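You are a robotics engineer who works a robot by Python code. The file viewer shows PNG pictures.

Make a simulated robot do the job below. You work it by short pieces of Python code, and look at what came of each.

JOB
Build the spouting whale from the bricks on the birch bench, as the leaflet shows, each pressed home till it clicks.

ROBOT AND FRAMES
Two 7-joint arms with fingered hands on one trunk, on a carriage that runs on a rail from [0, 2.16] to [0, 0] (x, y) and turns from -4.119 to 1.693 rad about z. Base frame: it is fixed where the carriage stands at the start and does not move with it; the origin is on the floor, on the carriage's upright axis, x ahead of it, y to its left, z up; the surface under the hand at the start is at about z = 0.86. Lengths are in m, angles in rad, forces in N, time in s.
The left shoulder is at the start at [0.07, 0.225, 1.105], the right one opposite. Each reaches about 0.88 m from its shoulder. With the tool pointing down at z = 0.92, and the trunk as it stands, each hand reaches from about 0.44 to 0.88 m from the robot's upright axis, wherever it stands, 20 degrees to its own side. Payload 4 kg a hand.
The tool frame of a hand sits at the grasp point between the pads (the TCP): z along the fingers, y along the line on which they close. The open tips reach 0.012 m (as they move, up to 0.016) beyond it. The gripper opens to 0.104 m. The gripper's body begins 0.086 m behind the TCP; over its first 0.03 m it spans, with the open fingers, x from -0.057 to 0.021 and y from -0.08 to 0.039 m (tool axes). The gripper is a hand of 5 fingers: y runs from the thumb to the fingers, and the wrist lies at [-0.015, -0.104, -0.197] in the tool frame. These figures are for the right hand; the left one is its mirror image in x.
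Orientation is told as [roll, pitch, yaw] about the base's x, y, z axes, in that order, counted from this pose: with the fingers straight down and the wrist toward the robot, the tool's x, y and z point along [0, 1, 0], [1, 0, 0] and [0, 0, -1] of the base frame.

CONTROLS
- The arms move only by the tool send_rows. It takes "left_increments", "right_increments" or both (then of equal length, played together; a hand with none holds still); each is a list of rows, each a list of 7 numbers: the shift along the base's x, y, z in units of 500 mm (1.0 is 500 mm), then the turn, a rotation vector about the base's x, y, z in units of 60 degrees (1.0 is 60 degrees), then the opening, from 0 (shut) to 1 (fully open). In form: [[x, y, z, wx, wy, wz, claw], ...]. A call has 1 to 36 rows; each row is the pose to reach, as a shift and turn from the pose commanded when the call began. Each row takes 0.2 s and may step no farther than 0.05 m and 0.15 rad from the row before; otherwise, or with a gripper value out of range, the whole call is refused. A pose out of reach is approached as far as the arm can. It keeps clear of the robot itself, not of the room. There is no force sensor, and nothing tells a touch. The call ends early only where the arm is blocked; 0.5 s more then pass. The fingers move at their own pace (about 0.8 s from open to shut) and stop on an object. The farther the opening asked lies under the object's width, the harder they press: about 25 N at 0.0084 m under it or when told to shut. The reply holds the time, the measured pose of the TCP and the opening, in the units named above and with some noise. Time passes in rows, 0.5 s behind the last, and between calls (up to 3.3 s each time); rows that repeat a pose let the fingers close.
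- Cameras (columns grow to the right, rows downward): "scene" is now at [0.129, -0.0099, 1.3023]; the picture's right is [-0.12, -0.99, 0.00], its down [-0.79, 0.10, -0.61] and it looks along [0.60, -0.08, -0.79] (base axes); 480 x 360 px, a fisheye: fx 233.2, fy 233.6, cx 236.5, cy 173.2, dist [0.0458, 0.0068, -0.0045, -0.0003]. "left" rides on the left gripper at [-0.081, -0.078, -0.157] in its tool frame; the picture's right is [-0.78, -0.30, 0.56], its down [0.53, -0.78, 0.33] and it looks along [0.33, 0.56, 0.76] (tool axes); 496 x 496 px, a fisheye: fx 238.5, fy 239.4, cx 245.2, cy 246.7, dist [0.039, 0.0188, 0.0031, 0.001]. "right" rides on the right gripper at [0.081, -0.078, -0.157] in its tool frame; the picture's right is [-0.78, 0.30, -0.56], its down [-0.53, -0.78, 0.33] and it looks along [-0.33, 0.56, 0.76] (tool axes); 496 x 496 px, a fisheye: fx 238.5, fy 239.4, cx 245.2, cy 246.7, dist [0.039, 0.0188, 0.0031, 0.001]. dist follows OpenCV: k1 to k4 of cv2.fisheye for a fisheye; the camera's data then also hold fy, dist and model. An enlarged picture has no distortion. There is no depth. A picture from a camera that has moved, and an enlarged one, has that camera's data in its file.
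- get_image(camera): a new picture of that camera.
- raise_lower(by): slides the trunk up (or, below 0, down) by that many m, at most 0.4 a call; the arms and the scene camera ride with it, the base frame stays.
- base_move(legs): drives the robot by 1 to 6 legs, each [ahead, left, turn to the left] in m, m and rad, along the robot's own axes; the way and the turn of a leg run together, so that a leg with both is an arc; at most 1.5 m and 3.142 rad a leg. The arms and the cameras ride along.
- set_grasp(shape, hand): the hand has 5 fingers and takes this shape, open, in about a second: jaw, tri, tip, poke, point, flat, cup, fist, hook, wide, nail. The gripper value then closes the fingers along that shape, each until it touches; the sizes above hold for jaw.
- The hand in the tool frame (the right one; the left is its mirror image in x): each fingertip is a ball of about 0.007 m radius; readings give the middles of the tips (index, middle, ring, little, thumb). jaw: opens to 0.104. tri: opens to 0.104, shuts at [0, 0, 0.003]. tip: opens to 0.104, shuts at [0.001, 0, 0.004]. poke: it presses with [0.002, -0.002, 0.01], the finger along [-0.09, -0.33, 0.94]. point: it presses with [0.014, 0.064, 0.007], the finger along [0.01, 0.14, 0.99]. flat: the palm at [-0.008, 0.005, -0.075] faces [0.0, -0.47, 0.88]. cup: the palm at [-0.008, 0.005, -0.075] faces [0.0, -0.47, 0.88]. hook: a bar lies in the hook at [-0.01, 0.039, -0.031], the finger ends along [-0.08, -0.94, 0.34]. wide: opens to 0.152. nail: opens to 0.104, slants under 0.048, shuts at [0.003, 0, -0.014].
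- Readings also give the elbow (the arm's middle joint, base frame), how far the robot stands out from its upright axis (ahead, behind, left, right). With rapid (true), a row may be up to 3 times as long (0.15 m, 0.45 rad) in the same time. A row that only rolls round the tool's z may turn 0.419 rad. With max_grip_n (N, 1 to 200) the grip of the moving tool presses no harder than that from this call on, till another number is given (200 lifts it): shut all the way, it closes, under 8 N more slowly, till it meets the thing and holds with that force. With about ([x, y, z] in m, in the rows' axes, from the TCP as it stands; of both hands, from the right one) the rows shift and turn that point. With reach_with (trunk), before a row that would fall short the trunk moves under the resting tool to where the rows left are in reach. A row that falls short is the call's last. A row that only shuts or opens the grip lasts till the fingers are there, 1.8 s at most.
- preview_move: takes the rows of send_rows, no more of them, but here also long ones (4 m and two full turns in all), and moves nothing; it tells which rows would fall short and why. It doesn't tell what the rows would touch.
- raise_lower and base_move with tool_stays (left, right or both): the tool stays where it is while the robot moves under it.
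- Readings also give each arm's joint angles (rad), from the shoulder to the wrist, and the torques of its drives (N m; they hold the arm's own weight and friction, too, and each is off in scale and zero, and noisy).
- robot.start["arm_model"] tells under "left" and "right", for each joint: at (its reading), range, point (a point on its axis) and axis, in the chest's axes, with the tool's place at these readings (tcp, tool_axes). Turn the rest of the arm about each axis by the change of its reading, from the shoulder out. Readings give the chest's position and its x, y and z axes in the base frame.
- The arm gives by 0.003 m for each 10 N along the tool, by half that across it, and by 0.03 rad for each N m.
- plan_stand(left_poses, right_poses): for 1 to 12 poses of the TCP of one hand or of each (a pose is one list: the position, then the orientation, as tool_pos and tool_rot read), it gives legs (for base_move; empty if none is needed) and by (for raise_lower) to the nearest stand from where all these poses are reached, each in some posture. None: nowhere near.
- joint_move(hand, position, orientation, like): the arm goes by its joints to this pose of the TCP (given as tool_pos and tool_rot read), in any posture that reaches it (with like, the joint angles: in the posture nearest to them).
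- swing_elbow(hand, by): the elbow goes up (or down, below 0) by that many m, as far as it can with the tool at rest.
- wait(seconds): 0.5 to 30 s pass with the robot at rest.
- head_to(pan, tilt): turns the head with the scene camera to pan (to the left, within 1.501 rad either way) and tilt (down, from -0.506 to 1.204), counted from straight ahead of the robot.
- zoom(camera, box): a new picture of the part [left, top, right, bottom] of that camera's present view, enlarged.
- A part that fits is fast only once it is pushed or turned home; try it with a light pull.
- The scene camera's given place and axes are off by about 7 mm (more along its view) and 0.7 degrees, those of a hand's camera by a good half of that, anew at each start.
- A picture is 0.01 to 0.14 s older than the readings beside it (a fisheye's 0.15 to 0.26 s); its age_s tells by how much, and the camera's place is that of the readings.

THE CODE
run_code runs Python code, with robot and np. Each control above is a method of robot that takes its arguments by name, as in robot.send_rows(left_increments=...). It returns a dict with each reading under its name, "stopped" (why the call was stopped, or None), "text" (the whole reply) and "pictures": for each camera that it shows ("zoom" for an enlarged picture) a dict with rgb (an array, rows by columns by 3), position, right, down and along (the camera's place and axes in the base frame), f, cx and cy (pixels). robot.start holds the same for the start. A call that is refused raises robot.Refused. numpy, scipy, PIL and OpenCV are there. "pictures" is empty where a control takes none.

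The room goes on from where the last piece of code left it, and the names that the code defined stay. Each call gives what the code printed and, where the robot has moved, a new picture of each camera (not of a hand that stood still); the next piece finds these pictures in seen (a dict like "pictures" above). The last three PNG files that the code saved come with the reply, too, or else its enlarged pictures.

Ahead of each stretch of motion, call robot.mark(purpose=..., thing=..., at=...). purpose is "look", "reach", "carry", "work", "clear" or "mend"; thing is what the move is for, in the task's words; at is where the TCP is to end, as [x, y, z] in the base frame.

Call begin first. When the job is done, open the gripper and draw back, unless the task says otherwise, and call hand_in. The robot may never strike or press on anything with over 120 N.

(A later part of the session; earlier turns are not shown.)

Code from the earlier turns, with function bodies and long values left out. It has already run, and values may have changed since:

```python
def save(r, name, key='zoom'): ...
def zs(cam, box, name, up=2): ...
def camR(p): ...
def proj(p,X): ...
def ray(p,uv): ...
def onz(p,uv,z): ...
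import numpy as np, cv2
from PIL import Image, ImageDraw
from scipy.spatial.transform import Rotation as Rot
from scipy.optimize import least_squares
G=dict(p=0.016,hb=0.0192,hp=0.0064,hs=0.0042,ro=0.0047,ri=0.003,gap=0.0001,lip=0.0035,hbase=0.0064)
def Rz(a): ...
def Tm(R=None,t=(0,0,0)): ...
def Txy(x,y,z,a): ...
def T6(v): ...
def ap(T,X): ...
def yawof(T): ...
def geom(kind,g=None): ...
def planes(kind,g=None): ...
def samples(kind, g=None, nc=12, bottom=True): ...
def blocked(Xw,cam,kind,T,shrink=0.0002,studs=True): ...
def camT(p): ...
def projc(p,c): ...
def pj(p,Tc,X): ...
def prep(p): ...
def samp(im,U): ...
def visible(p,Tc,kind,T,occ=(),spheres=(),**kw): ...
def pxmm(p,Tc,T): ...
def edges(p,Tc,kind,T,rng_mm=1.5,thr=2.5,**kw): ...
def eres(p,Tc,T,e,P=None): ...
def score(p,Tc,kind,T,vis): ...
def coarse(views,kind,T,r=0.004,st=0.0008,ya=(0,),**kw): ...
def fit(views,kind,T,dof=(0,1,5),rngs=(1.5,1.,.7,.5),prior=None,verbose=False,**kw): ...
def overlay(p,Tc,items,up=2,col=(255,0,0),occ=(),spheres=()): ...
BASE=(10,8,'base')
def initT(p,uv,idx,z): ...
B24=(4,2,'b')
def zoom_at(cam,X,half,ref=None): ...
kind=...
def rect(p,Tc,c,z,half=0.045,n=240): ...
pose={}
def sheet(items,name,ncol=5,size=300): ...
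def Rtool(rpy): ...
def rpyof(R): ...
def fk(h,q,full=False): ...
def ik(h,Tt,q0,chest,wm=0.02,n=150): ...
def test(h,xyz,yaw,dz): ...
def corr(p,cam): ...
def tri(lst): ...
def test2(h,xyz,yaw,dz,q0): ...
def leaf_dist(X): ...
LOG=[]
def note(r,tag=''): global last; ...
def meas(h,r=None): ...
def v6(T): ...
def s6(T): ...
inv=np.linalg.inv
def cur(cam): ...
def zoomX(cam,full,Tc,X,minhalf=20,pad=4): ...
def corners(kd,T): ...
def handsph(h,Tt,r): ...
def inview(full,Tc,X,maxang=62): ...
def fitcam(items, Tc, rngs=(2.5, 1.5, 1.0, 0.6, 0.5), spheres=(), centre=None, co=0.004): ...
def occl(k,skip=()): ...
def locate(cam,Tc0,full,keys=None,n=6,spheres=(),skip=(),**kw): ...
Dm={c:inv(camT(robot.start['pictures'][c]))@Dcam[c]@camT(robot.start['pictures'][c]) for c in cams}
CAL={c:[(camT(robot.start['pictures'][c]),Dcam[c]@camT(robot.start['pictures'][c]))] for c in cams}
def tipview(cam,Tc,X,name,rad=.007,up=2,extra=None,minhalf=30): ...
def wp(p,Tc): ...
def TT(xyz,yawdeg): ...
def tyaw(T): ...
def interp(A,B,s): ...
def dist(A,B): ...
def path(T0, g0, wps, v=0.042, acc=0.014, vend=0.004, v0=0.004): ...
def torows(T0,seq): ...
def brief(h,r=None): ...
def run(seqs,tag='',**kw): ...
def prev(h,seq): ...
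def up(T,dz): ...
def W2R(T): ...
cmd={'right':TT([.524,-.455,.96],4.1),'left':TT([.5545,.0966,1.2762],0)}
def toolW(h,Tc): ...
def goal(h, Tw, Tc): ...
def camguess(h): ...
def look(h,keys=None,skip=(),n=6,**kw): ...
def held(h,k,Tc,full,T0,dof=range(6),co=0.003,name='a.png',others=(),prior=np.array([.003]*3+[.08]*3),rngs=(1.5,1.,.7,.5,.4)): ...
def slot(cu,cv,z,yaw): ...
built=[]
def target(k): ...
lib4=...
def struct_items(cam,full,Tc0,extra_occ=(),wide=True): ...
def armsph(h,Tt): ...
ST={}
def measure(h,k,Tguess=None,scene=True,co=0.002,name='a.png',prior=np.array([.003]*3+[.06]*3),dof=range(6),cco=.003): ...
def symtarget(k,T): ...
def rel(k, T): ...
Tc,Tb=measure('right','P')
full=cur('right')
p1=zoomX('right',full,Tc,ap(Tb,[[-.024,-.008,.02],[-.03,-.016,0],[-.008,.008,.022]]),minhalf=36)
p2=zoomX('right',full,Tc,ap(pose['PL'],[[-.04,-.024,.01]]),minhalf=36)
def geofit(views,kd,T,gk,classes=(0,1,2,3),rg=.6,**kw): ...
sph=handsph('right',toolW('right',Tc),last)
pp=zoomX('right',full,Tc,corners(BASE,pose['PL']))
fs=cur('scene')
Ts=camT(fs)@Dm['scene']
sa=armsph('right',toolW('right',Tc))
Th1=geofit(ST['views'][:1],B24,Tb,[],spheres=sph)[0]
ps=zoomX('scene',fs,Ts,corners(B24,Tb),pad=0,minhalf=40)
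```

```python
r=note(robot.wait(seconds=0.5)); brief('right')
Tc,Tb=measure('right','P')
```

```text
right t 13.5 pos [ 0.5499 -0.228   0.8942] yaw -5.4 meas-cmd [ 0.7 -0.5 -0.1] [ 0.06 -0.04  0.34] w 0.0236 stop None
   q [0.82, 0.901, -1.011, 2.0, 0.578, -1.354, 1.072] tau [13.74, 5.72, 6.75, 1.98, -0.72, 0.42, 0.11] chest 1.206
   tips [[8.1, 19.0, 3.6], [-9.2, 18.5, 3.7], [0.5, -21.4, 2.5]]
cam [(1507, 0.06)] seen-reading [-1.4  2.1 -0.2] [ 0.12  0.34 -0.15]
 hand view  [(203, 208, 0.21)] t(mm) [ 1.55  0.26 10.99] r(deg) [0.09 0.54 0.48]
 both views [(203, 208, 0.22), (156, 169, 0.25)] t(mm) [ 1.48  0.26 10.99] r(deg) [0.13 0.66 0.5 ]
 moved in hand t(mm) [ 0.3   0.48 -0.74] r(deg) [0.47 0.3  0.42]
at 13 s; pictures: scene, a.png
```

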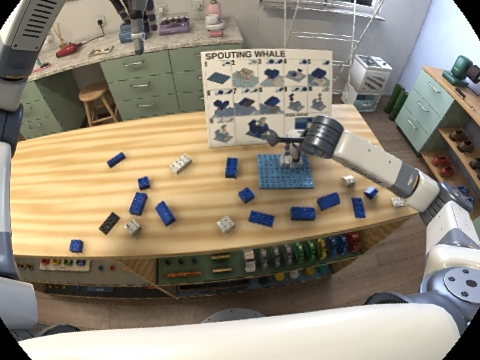

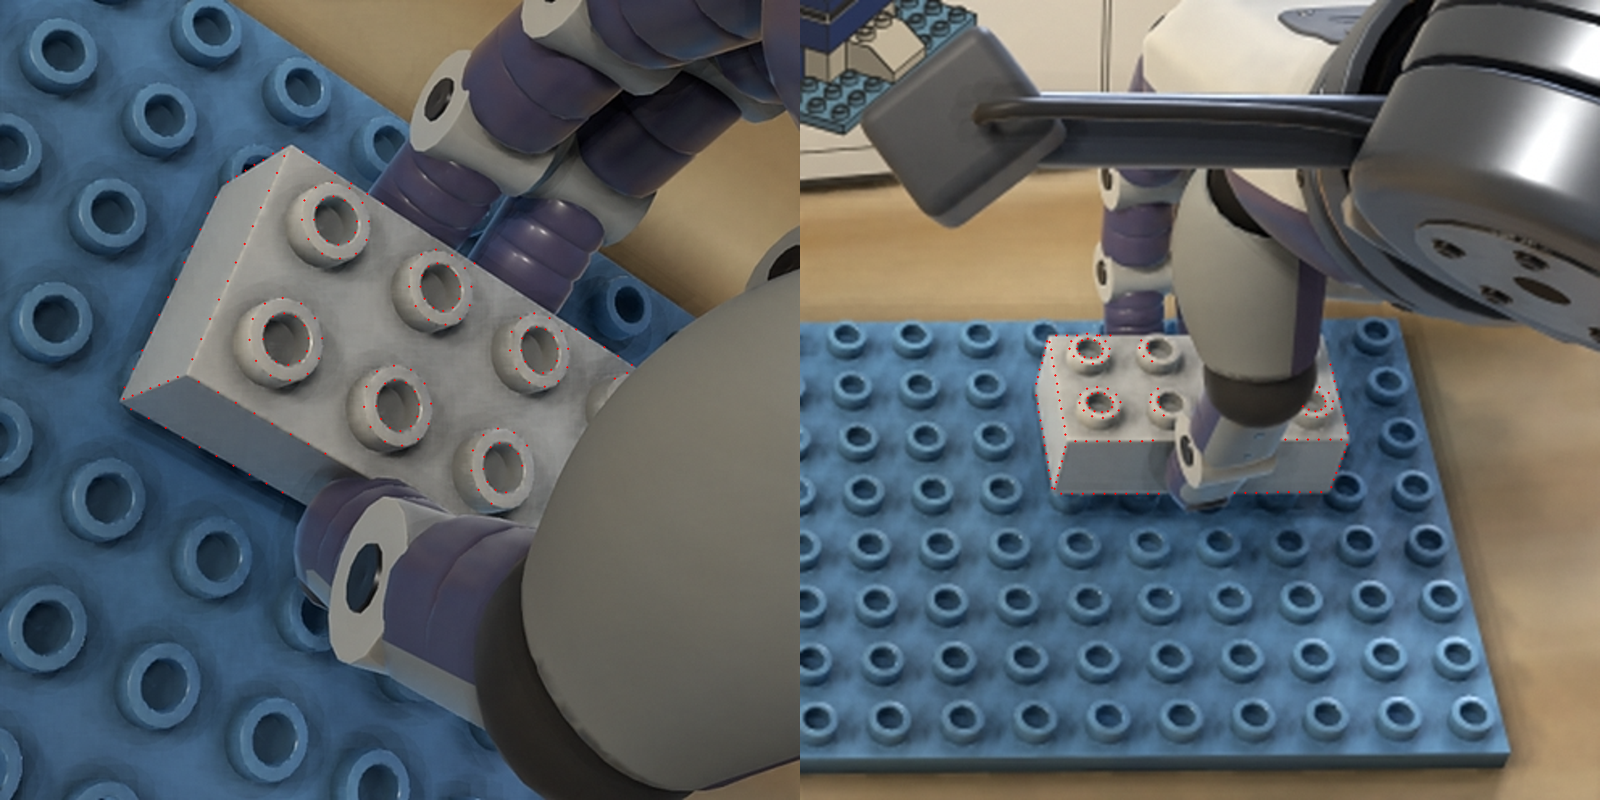

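```python
def seatcmd(h,k,dz,duv=(0,0),rot=1.):
    # command that puts the held part dz above its seat
    Tb=ST[h,'Tb']; Tt=toolW(h,ST[h,'Tc']); t=symtarget(k,Tb); t=Tm(None,pose['PL'][:3,:3]@[duv[0],duv[1],dz])@t
    if rot!=1.:
        w=Rot.from_matrix(Tb[:3,:3]@t[:3,:3].T).as_rotvec(); w[:2]*=(1-rot); w[2]=0; t[:3,:3]=Rot.from_rotvec(w).as_matrix()@t[:3,:3]
    return goal(h,t@inv(Tb)@Tt,ST[h,'Tc'])
T1=seatcmd('right','P',.0054)
robot.mark(purpose='carry',thing='white 2x4 brick',at=T1[:3,3].tolist())
c0=cmd['right']
r=run({'right':[(up(T1,.003),0),(up(T1,.0005),0),(T1,0)]},'align P')
Tc,Tb=measure('right','P',co=0)
```

```text
right t 14.3 pos [ 0.5485 -0.2268  0.8875] yaw -6.3 meas-cmd [-0.7 -1.  -1.2] [ 0.07 -0.24 -0.02] w 0.0236 stop None
   q [0.813, 0.887, -1.021, 1.997, 0.552, -1.372, 1.089] tau [13.59, 5.14, 6.68, 1.65, -0.83, 0.45, 0.14] chest 1.206
   tips [[8.1, 19.0, 3.6], [-9.2, 18.5, 3.7], [0.5, -21.4, 2.5]]
cam [(1467, 0.06)] seen-reading [-1.   2.   1.1] [-0.07  0.43 -0.07]
 hand view  [(201, 207, 0.19)] t(mm) [ 0.93 -0.85  5.55] r(deg) [ 0.08 -0.31 -0.3 ]
 both views [(202, 208, 0.2), (163, 165, 0.28)] t(mm) [ 0.85 -0.86  5.56] r(deg) [ 0.13 -0.17 -0.28]
 moved in hand t(mm) [ 0.03  0.02 -0.05] r(deg) [ 0.   -0.01 -0.01]
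at 14 s; pictures: scene, right, a.png
```

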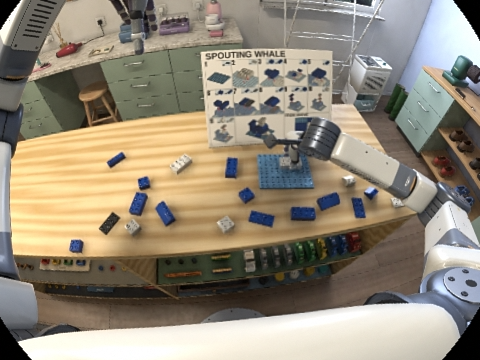

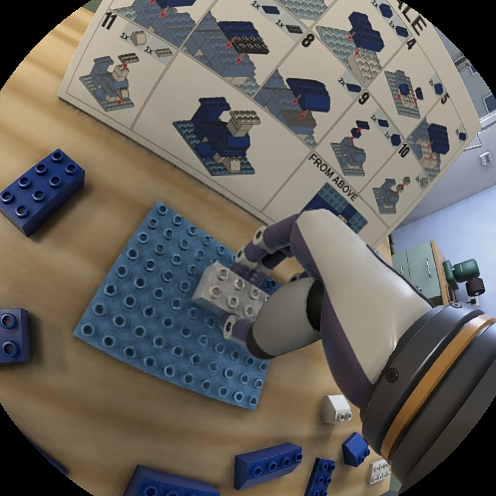

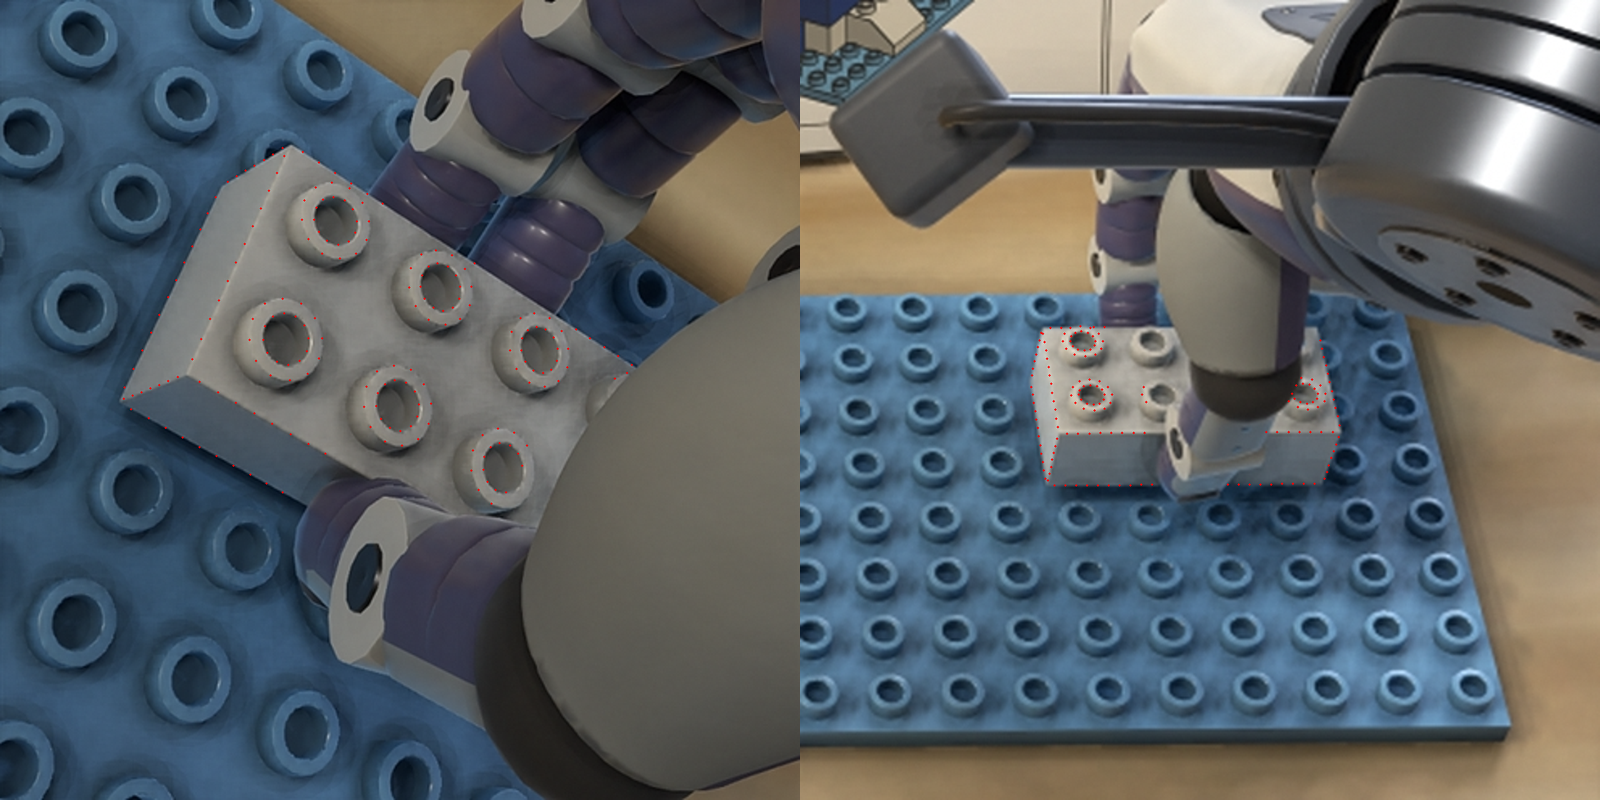

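```python
r=note(robot.wait(seconds=0.5)); brief('right')
Tc,Tb=measure('right','P',co=0,name=None)
```

```text
right t 14.8 pos [ 0.5486 -0.2267  0.8875] yaw -6.3 meas-cmd [-0.6 -0.9 -1.2] [ 0.07 -0.24 -0.02] w 0.0236 stop None
   q [0.813, 0.887, -1.021, 1.997, 0.552, -1.372, 1.089] tau [14.11, 5.44, 6.48, 2.36, -0.77, 0.41, 0.05] chest 1.206
   tips [[8.1, 19.0, 3.6], [-9.2, 18.5, 3.7], [0.5, -21.4, 2.5]]
cam [(1466, 0.06)] seen-reading [-1.   2.   0.3] [-0.04  0.43 -0.08]
 hand view  [(202, 207, 0.18)] t(mm) [ 0.71 -0.82  4.73] r(deg) [ 0.09 -0.28 -0.3 ]
 both views [(202, 207, 0.19), (156, 164, 0.21)] t(mm) [ 0.7  -0.78  4.65] r(deg) [ 0.14 -0.19 -0.28]
 moved in hand t(mm) [ 0.05  0.04 -0.06] r(deg) [ 0.02 -0.05  0.  ]
at 15 s; pictures: scene, 141_zoom.png, 143_zoom.png, 144_zoom.png
```

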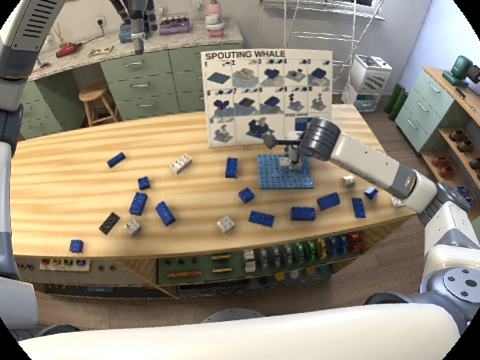

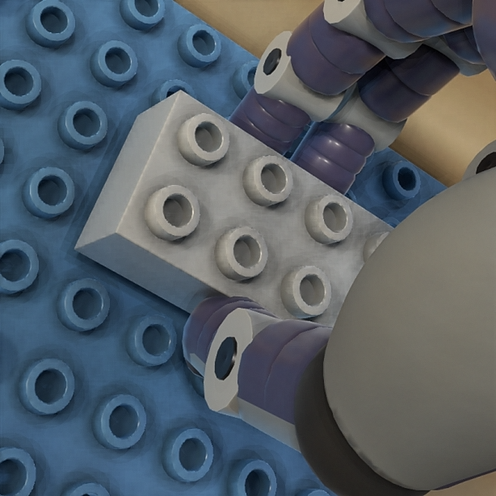

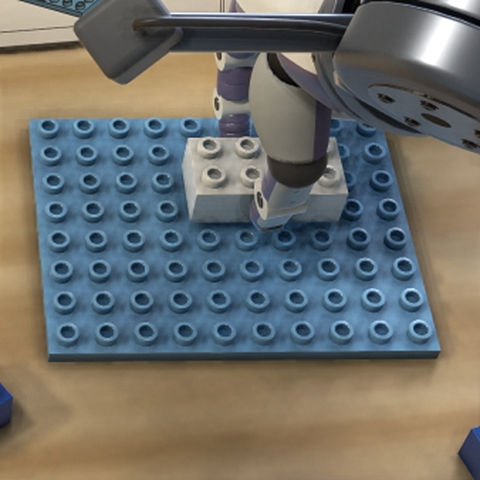

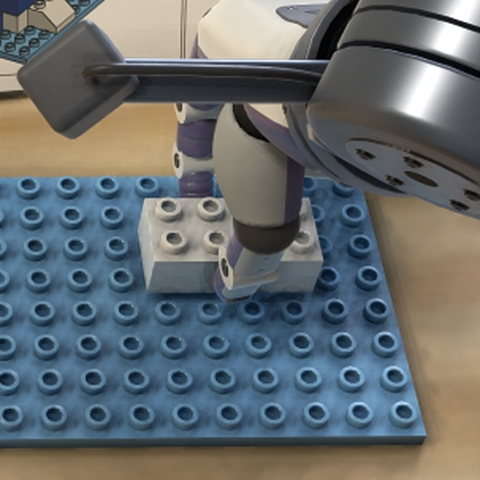

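```python
T0=seatcmd('right','P',0)
robot.mark(purpose='work',thing='white 2x4 brick',at=T0[:3,3].tolist())
r=run({'right':[(up(T0,z),0) for z in (.0046,.003,.001,-.001,-.003,-.003)]},'press P')
Tc,Tb=measure('right','P',co=0.001)
```

```text
right t 16.3 pos [ 0.5493 -0.2249  0.8855] yaw -6.0 meas-cmd [-0.8  0.4  4.4] [-0.11 -0.19 -0.02] w 0.0238 stop None
   q [0.812, 0.881, -1.021, 1.986, 0.548, -1.36, 1.08] tau [11.04, 5.17, 4.51, 1.4, -0.03, -0.02, -0.06] chest 1.2051
   tips [[8.6, 19.2, 2.6], [-9.2, 18.5, 3.7], [0.5, -21.4, 2.5]]
cam [(1449, 0.06)] seen-reading [-0.8  0.7  0.3] [-0.06  0.03 -0.07]
 hand view  [(199, 207, 0.17)] t(mm) [0.23 0.01 3.22] r(deg) [ 0.13 -0.29 -0.03]
 both views [(200, 207, 0.19), (153, 159, 0.27)] t(mm) [0.19 0.02 3.21] r(deg) [ 0.19 -0.22  0.  ]
 moved in hand t(mm) [ 0.05 -0.14  0.56] r(deg) [-0.18 -0.05 -0.01]
at 16 s; pictures: scene, a.png
```

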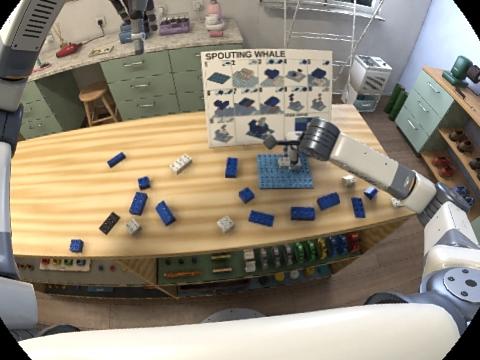

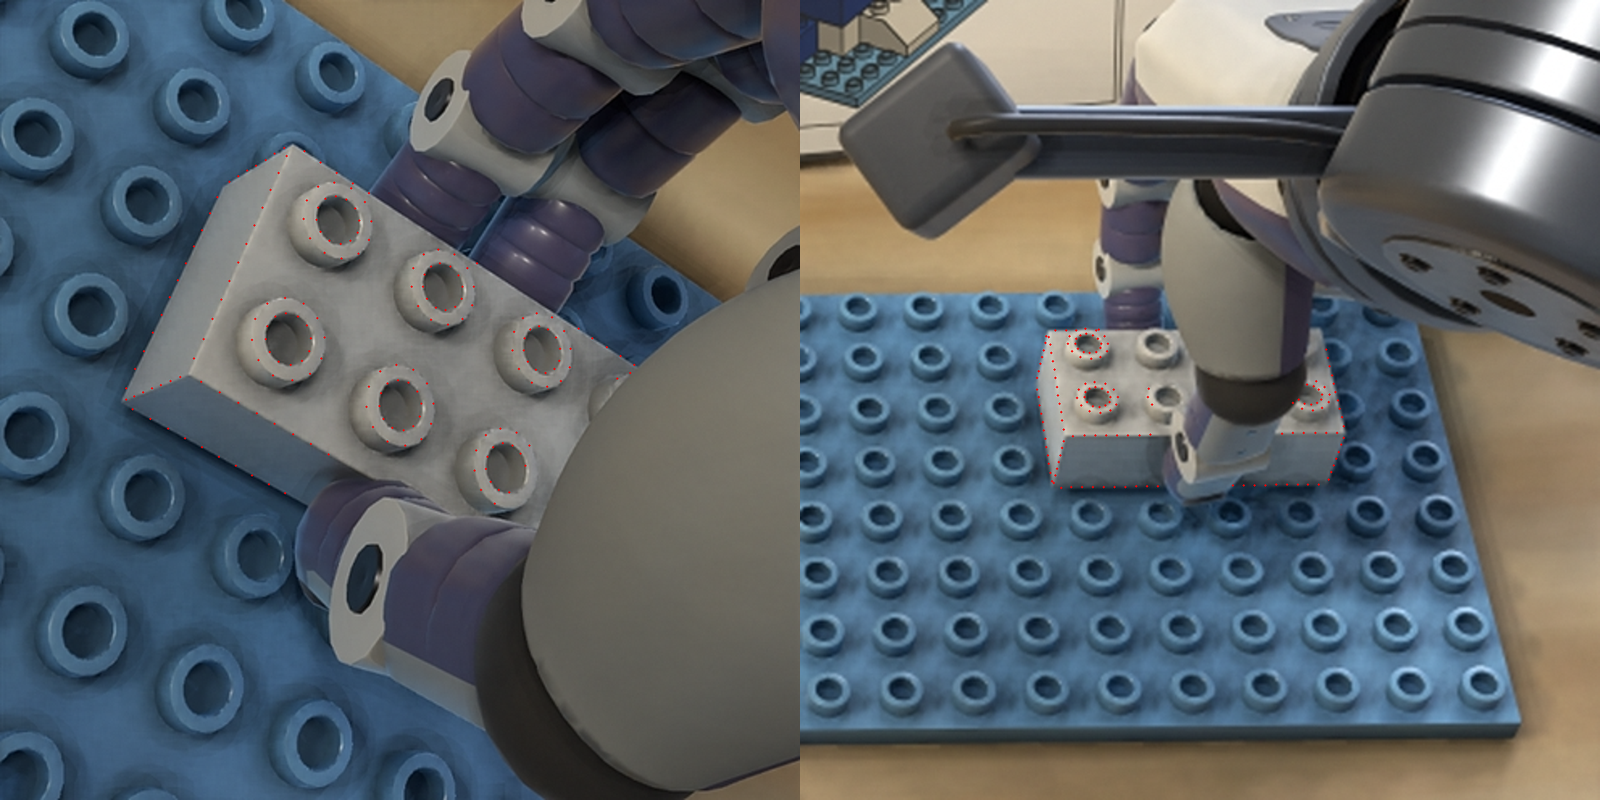

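```python
def force(h,r0,r1):
    T,pts,axs=fk(h,r1[h+'_joint angles'],True); J=np.cross(axs,T[:3,3]-pts)
    dt=np.array(r1[h+'_joint torques'])-np.array(r0[h+'_joint torques']); w=1/np.array([.4,.4,.2,.3,.06,.06,.06])
    return np.round(-np.linalg.lstsq(J*w[:,None],dt*w,rcond=None)[0],1)
rfree=LOG[-2][1]; print(force('right',rfree,last))
r=run({'right':[(up(T0,z),0) for z in (-.005,-.007,-.009,-.009)]},'press P')
print(force('right',rfree,last))
Tc,Tb=measure('right','P',co=0.001)
```

```text
[ 1.6 -0.2  4.9]
right t 17.2 pos [ 0.5503 -0.2245  0.8842] yaw -6.0 meas-cmd [0.2 0.8 9.1] [-0.03 -0.49  0.04] w 0.0239 stop None
   q [0.806, 0.881, -1.019, 1.981, 0.543, -1.351, 1.08] tau [6.28, 5.52, 1.28, -0.13, 0.46, -0.36, -0.09] chest 1.2071
   tips [[8.6, 19.2, 2.6], [-9.3, 18.8, 2.2], [-0.7, -21.2, 3.1]]
[-0.4 -0.3 14.8]
cam [(1447, 0.06)] seen-reading [-1.7  0.3  0.6] [-0.02  0.3  -0.17]
 hand view  [(200, 209, 0.16)] t(mm) [0.24 0.04 2.86] r(deg) [ 0.24 -0.48 -0.02]
 both views [(200, 209, 0.18), (151, 158, 0.2)] t(mm) [ 0.17 -0.    2.93] r(deg) [ 0.25 -0.41  0.  ]
 moved in hand t(mm) [ 0.06 -0.15  0.66] r(deg) [ 0.04 -0.31  0.04]
at 17 s; pictures: scene, a.png
```

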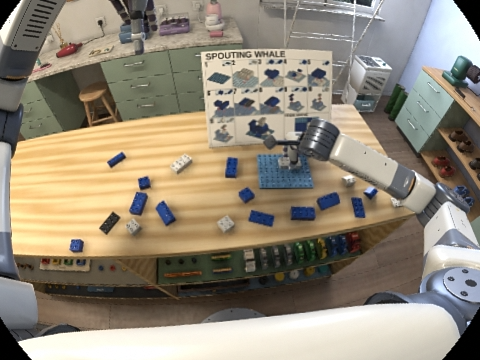

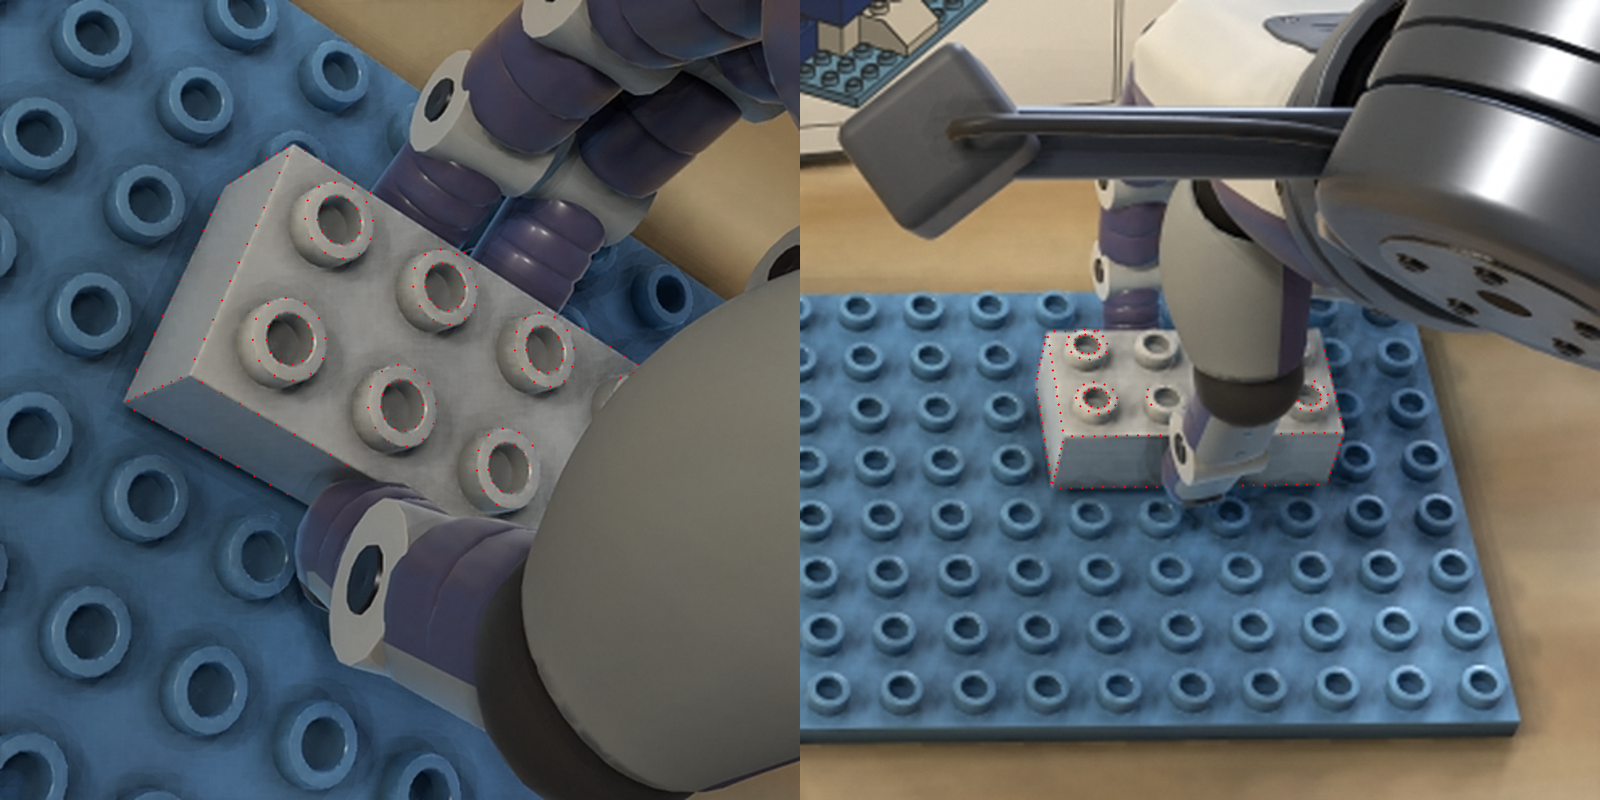

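```python
r=run({'right':[(up(T0,z),0) for z in (-.011,-.013,-.015,-.015)]},'press P')
print(force('right',rfree,last))
Tc,Tb=measure('right','P',co=0.001)
```

```text
right t 18.1 pos [ 0.5514 -0.2244  0.8824] yaw -6.0 meas-cmd [ 1.3  0.9 13.3] [-0.03 -0.49  0.04] w 0.025 stop None
   q [0.801, 0.878, -1.021, 1.976, 0.538, -1.346, 1.08] tau [3.69, 4.08, -0.41, -0.52, 0.96, -0.33, -0.06] chest 1.2055
   tips [[8.6, 19.2, 2.6], [-9.3, 18.8, 2.2], [-1.2, -22.4, 1.6]]
[-0.9 -1.9 19.7]
cam [(1454, 0.06)] seen-reading [-2.6  0.5  0.1] [-0.04  0.22 -0.2 ]
 hand view  [(203, 207, 0.16)] t(mm) [0.34 0.14 0.58] r(deg) [ 0.58 -1.14 -0.02]
 both views [(202, 207, 0.18), (155, 159, 0.28)] t(mm) [0.26 0.11 0.63] r(deg) [ 0.59 -1.07 -0.  ]
 moved in hand t(mm) [ 0.38 -0.05  0.05] r(deg) [ 0.26 -0.66  0.03]
at 18 s; pictures: scene, a.png
```

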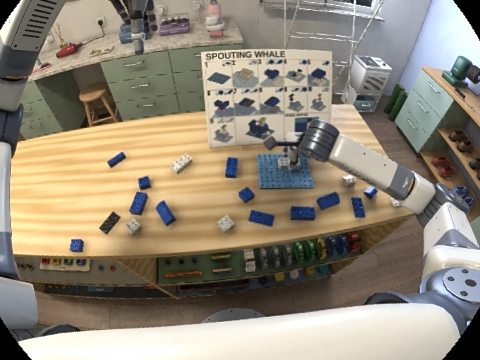

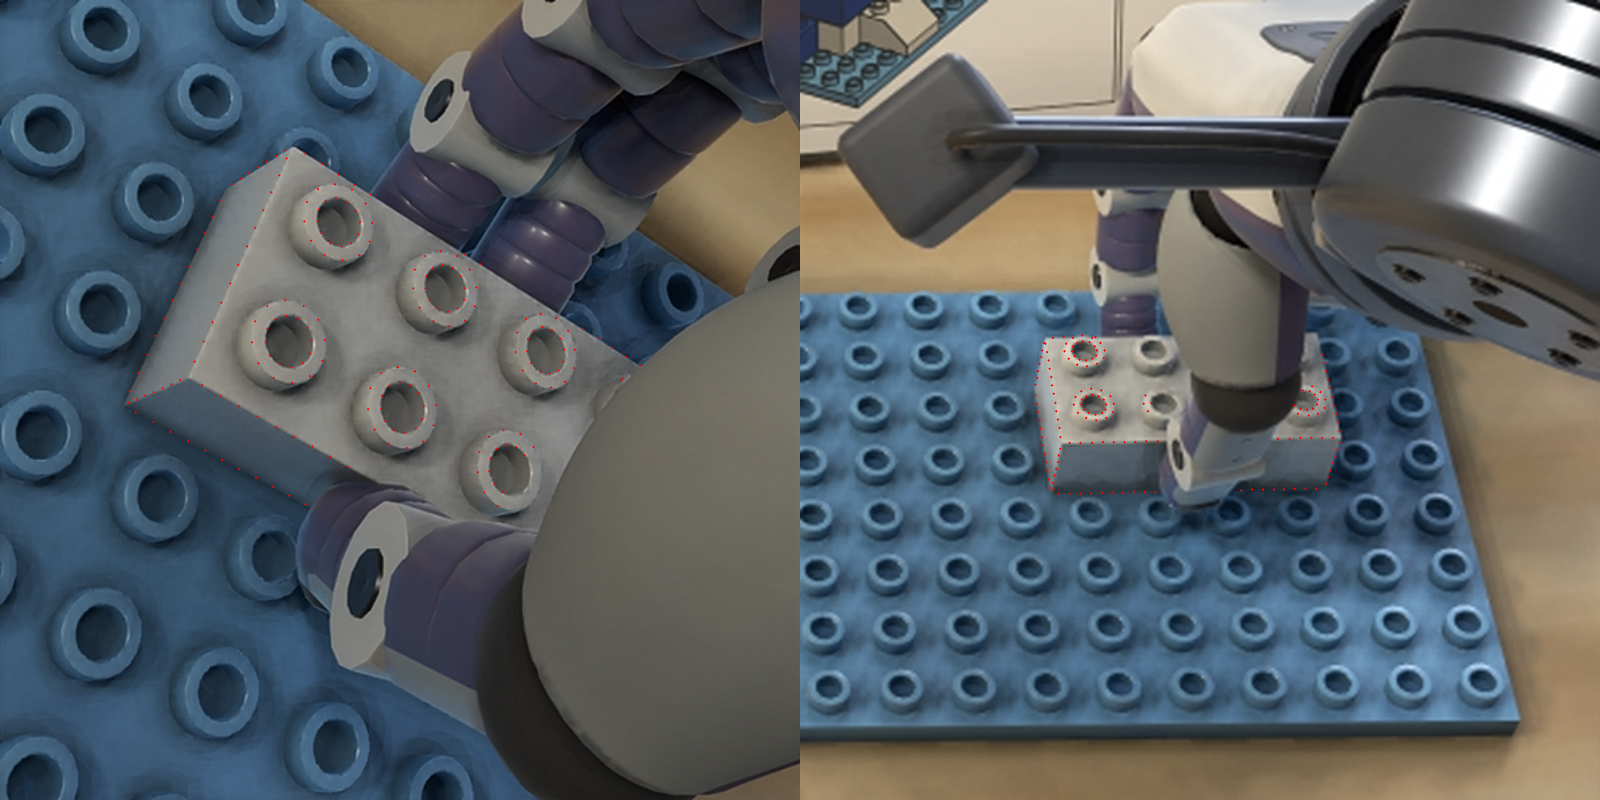

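```python
r=run({'right':[(up(T0,z),0) for z in (-.018,-.021,-.021)]},'press P')
print(force('right',rfree,last))
Tc,Tb=measure('right','P',co=0.001)
```

```text
right t 18.8 pos [ 0.5516 -0.2244  0.8821] yaw -5.9 meas-cmd [ 1.5  0.9 19. ] [ 0.08 -0.56  0.1 ] w 0.0261 stop None
   q [0.799, 0.878, -1.019, 1.97, 0.539, -1.339, 1.077] tau [-0.9, 4.38, -3.4, -1.95, 1.45, -0.54, -0.17] chest 1.2054
   tips [[8.6, 19.2, 2.6], [-9.5, 18.6, 3.4], [-1.2, -22.4, 1.6]]
[-3.  -2.4 29. ]
cam [(1451, 0.06)] seen-reading [-2.7  0.4 -0.1] [-0.04  0.2  -0.19]
 hand view  [(200, 207, 0.17)] t(mm) [0.39 0.23 0.3 ] r(deg) [ 0.37 -1.17 -0.  ]
 both views [(199, 207, 0.21), (155, 159, 0.26)] t(mm) [0.29 0.14 0.45] r(deg) [ 0.35 -1.1   0.01]
 moved in hand t(mm) [ 0.02 -0.13  0.31] r(deg) [-0.33 -0.15 -0.05]
at 19 s; pictures: scene, a.png
```

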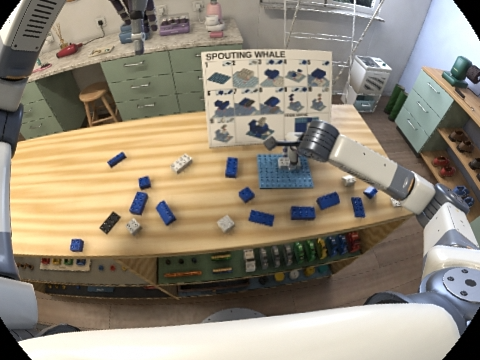

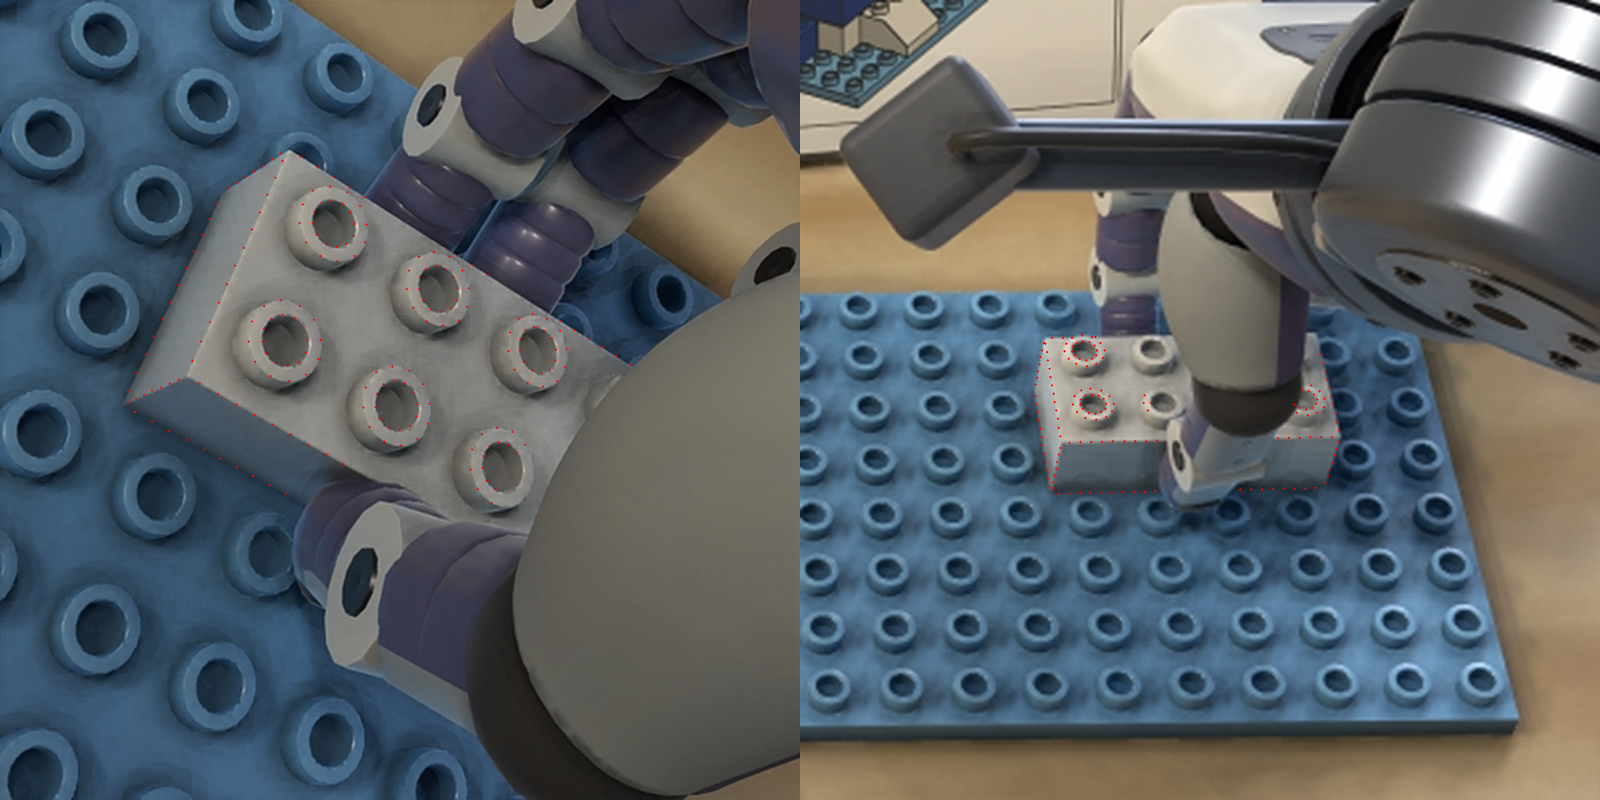

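```python
fs=cur('scene'); Ts=ST['Ts']
ps=zoomX('scene',fs,Ts,corners(B24,Tb),pad=0,minhalf=20)
Image.fromarray(ps['rgb']).resize((1200,1200),Image.LANCZOS).save('a.png')
overlay(ps,Ts,[(B24,target('P'))],up=3).save('b.png')
fl=cur('left'); Tl=camguess('left'); pl=zoomX('left',fl,Tl,corners(B24,Tb),pad=10)
Image.fromarray(pl['rgb']).resize((900,900),Image.LANCZOS).save('c.png')
```

```text
at 19 s; pictures: a.png, b.png, c.png
```

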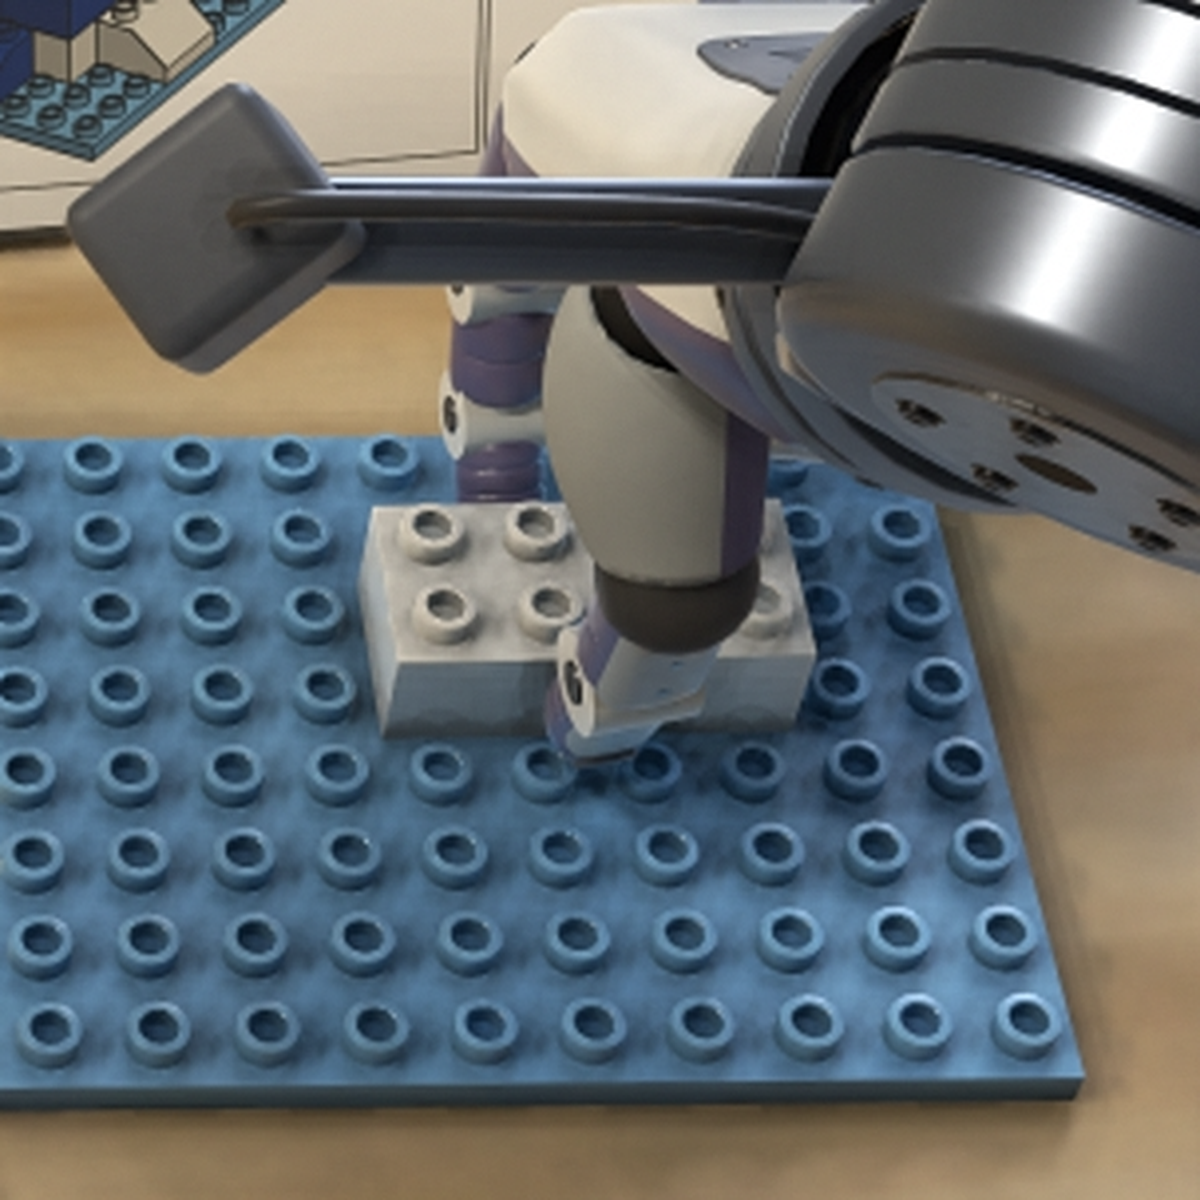

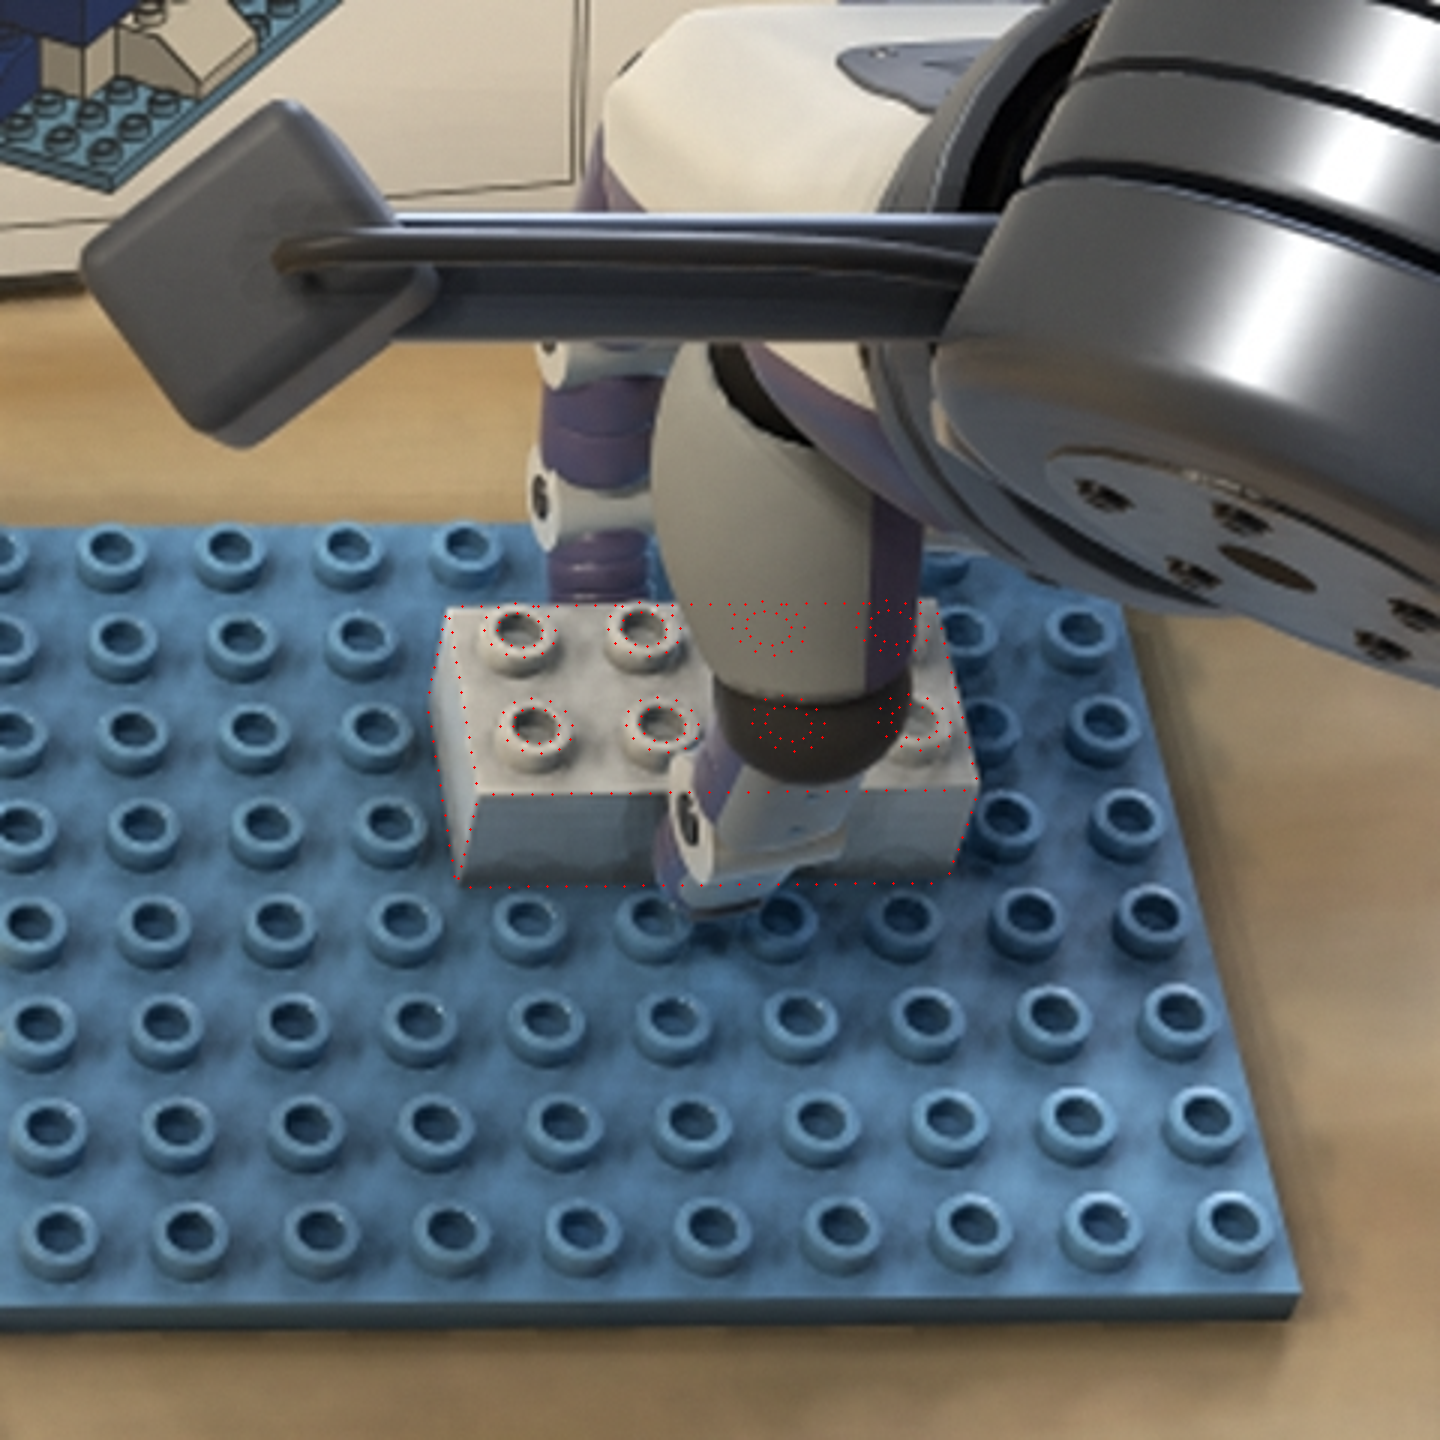

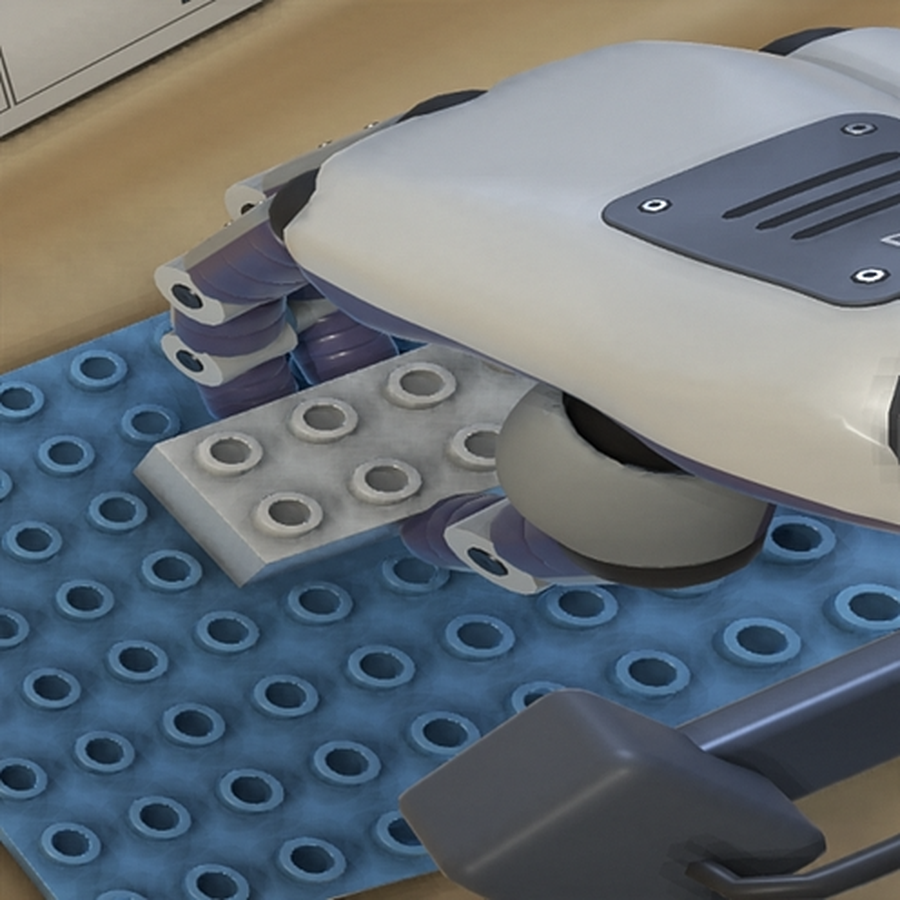

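```python
def lean(T,c,ru,rv,d=(0,0,0)):
    R=pose['PL'][:3,:3]; C=Tm(None,c); return Tm(None,R@np.array(d,float))@C@Tm(Rot.from_rotvec(R@np.radians([ru,rv,0])).as_matrix())@inv(C)@T
cP=T0[:3,3]-[0,0,.004]
seq=[(lean(T0,cP,0,2*s,(.0015*s,0,z)),0) for s,z in ((.5,-.023),(1,-.026),(1,-.026))]
r=run({'right':seq},'press P')
print(force('right',rfree,last))
Tc,Tb=measure('right','P',co=0.001)
```

```text
right t 19.5 pos [ 0.5508 -0.2238  0.8821] yaw -5.8 meas-cmd [ 0.9  3.1 24. ] [ 0.24 -0.72  0.22] w 0.0267 stop None
   q [0.782, 0.895, -1.004, 1.967, 0.56, -1.292, 1.08] tau [-4.27, 5.56, -6.03, -2.85, 1.67, -1.39, -0.3] chest 1.2071
   tips [[8.6, 19.2, 2.6], [-9.5, 18.6, 3.4], [-1.2, -22.4, 1.6]]
[-2.4 -1.4 34.9]
cam [(1449, 0.05)] seen-reading [-1.7 -0.3 -0.4] [-0.51  0.41 -0.21]
 hand view  [(200, 208, 0.18)] t(mm) [0.3  0.11 0.31] r(deg) [ 0.09 -1.23  0.02]
 both views [(200, 208, 0.19), (158, 166, 0.21)] t(mm) [0.24 0.04 0.41] r(deg) [ 0.06 -1.22  0.03]
 moved in hand t(mm) [ 0.35 -0.28  0.32] r(deg) [-0.28 -1.8  -0.09]
at 20 s; pictures: scene, a.png
```

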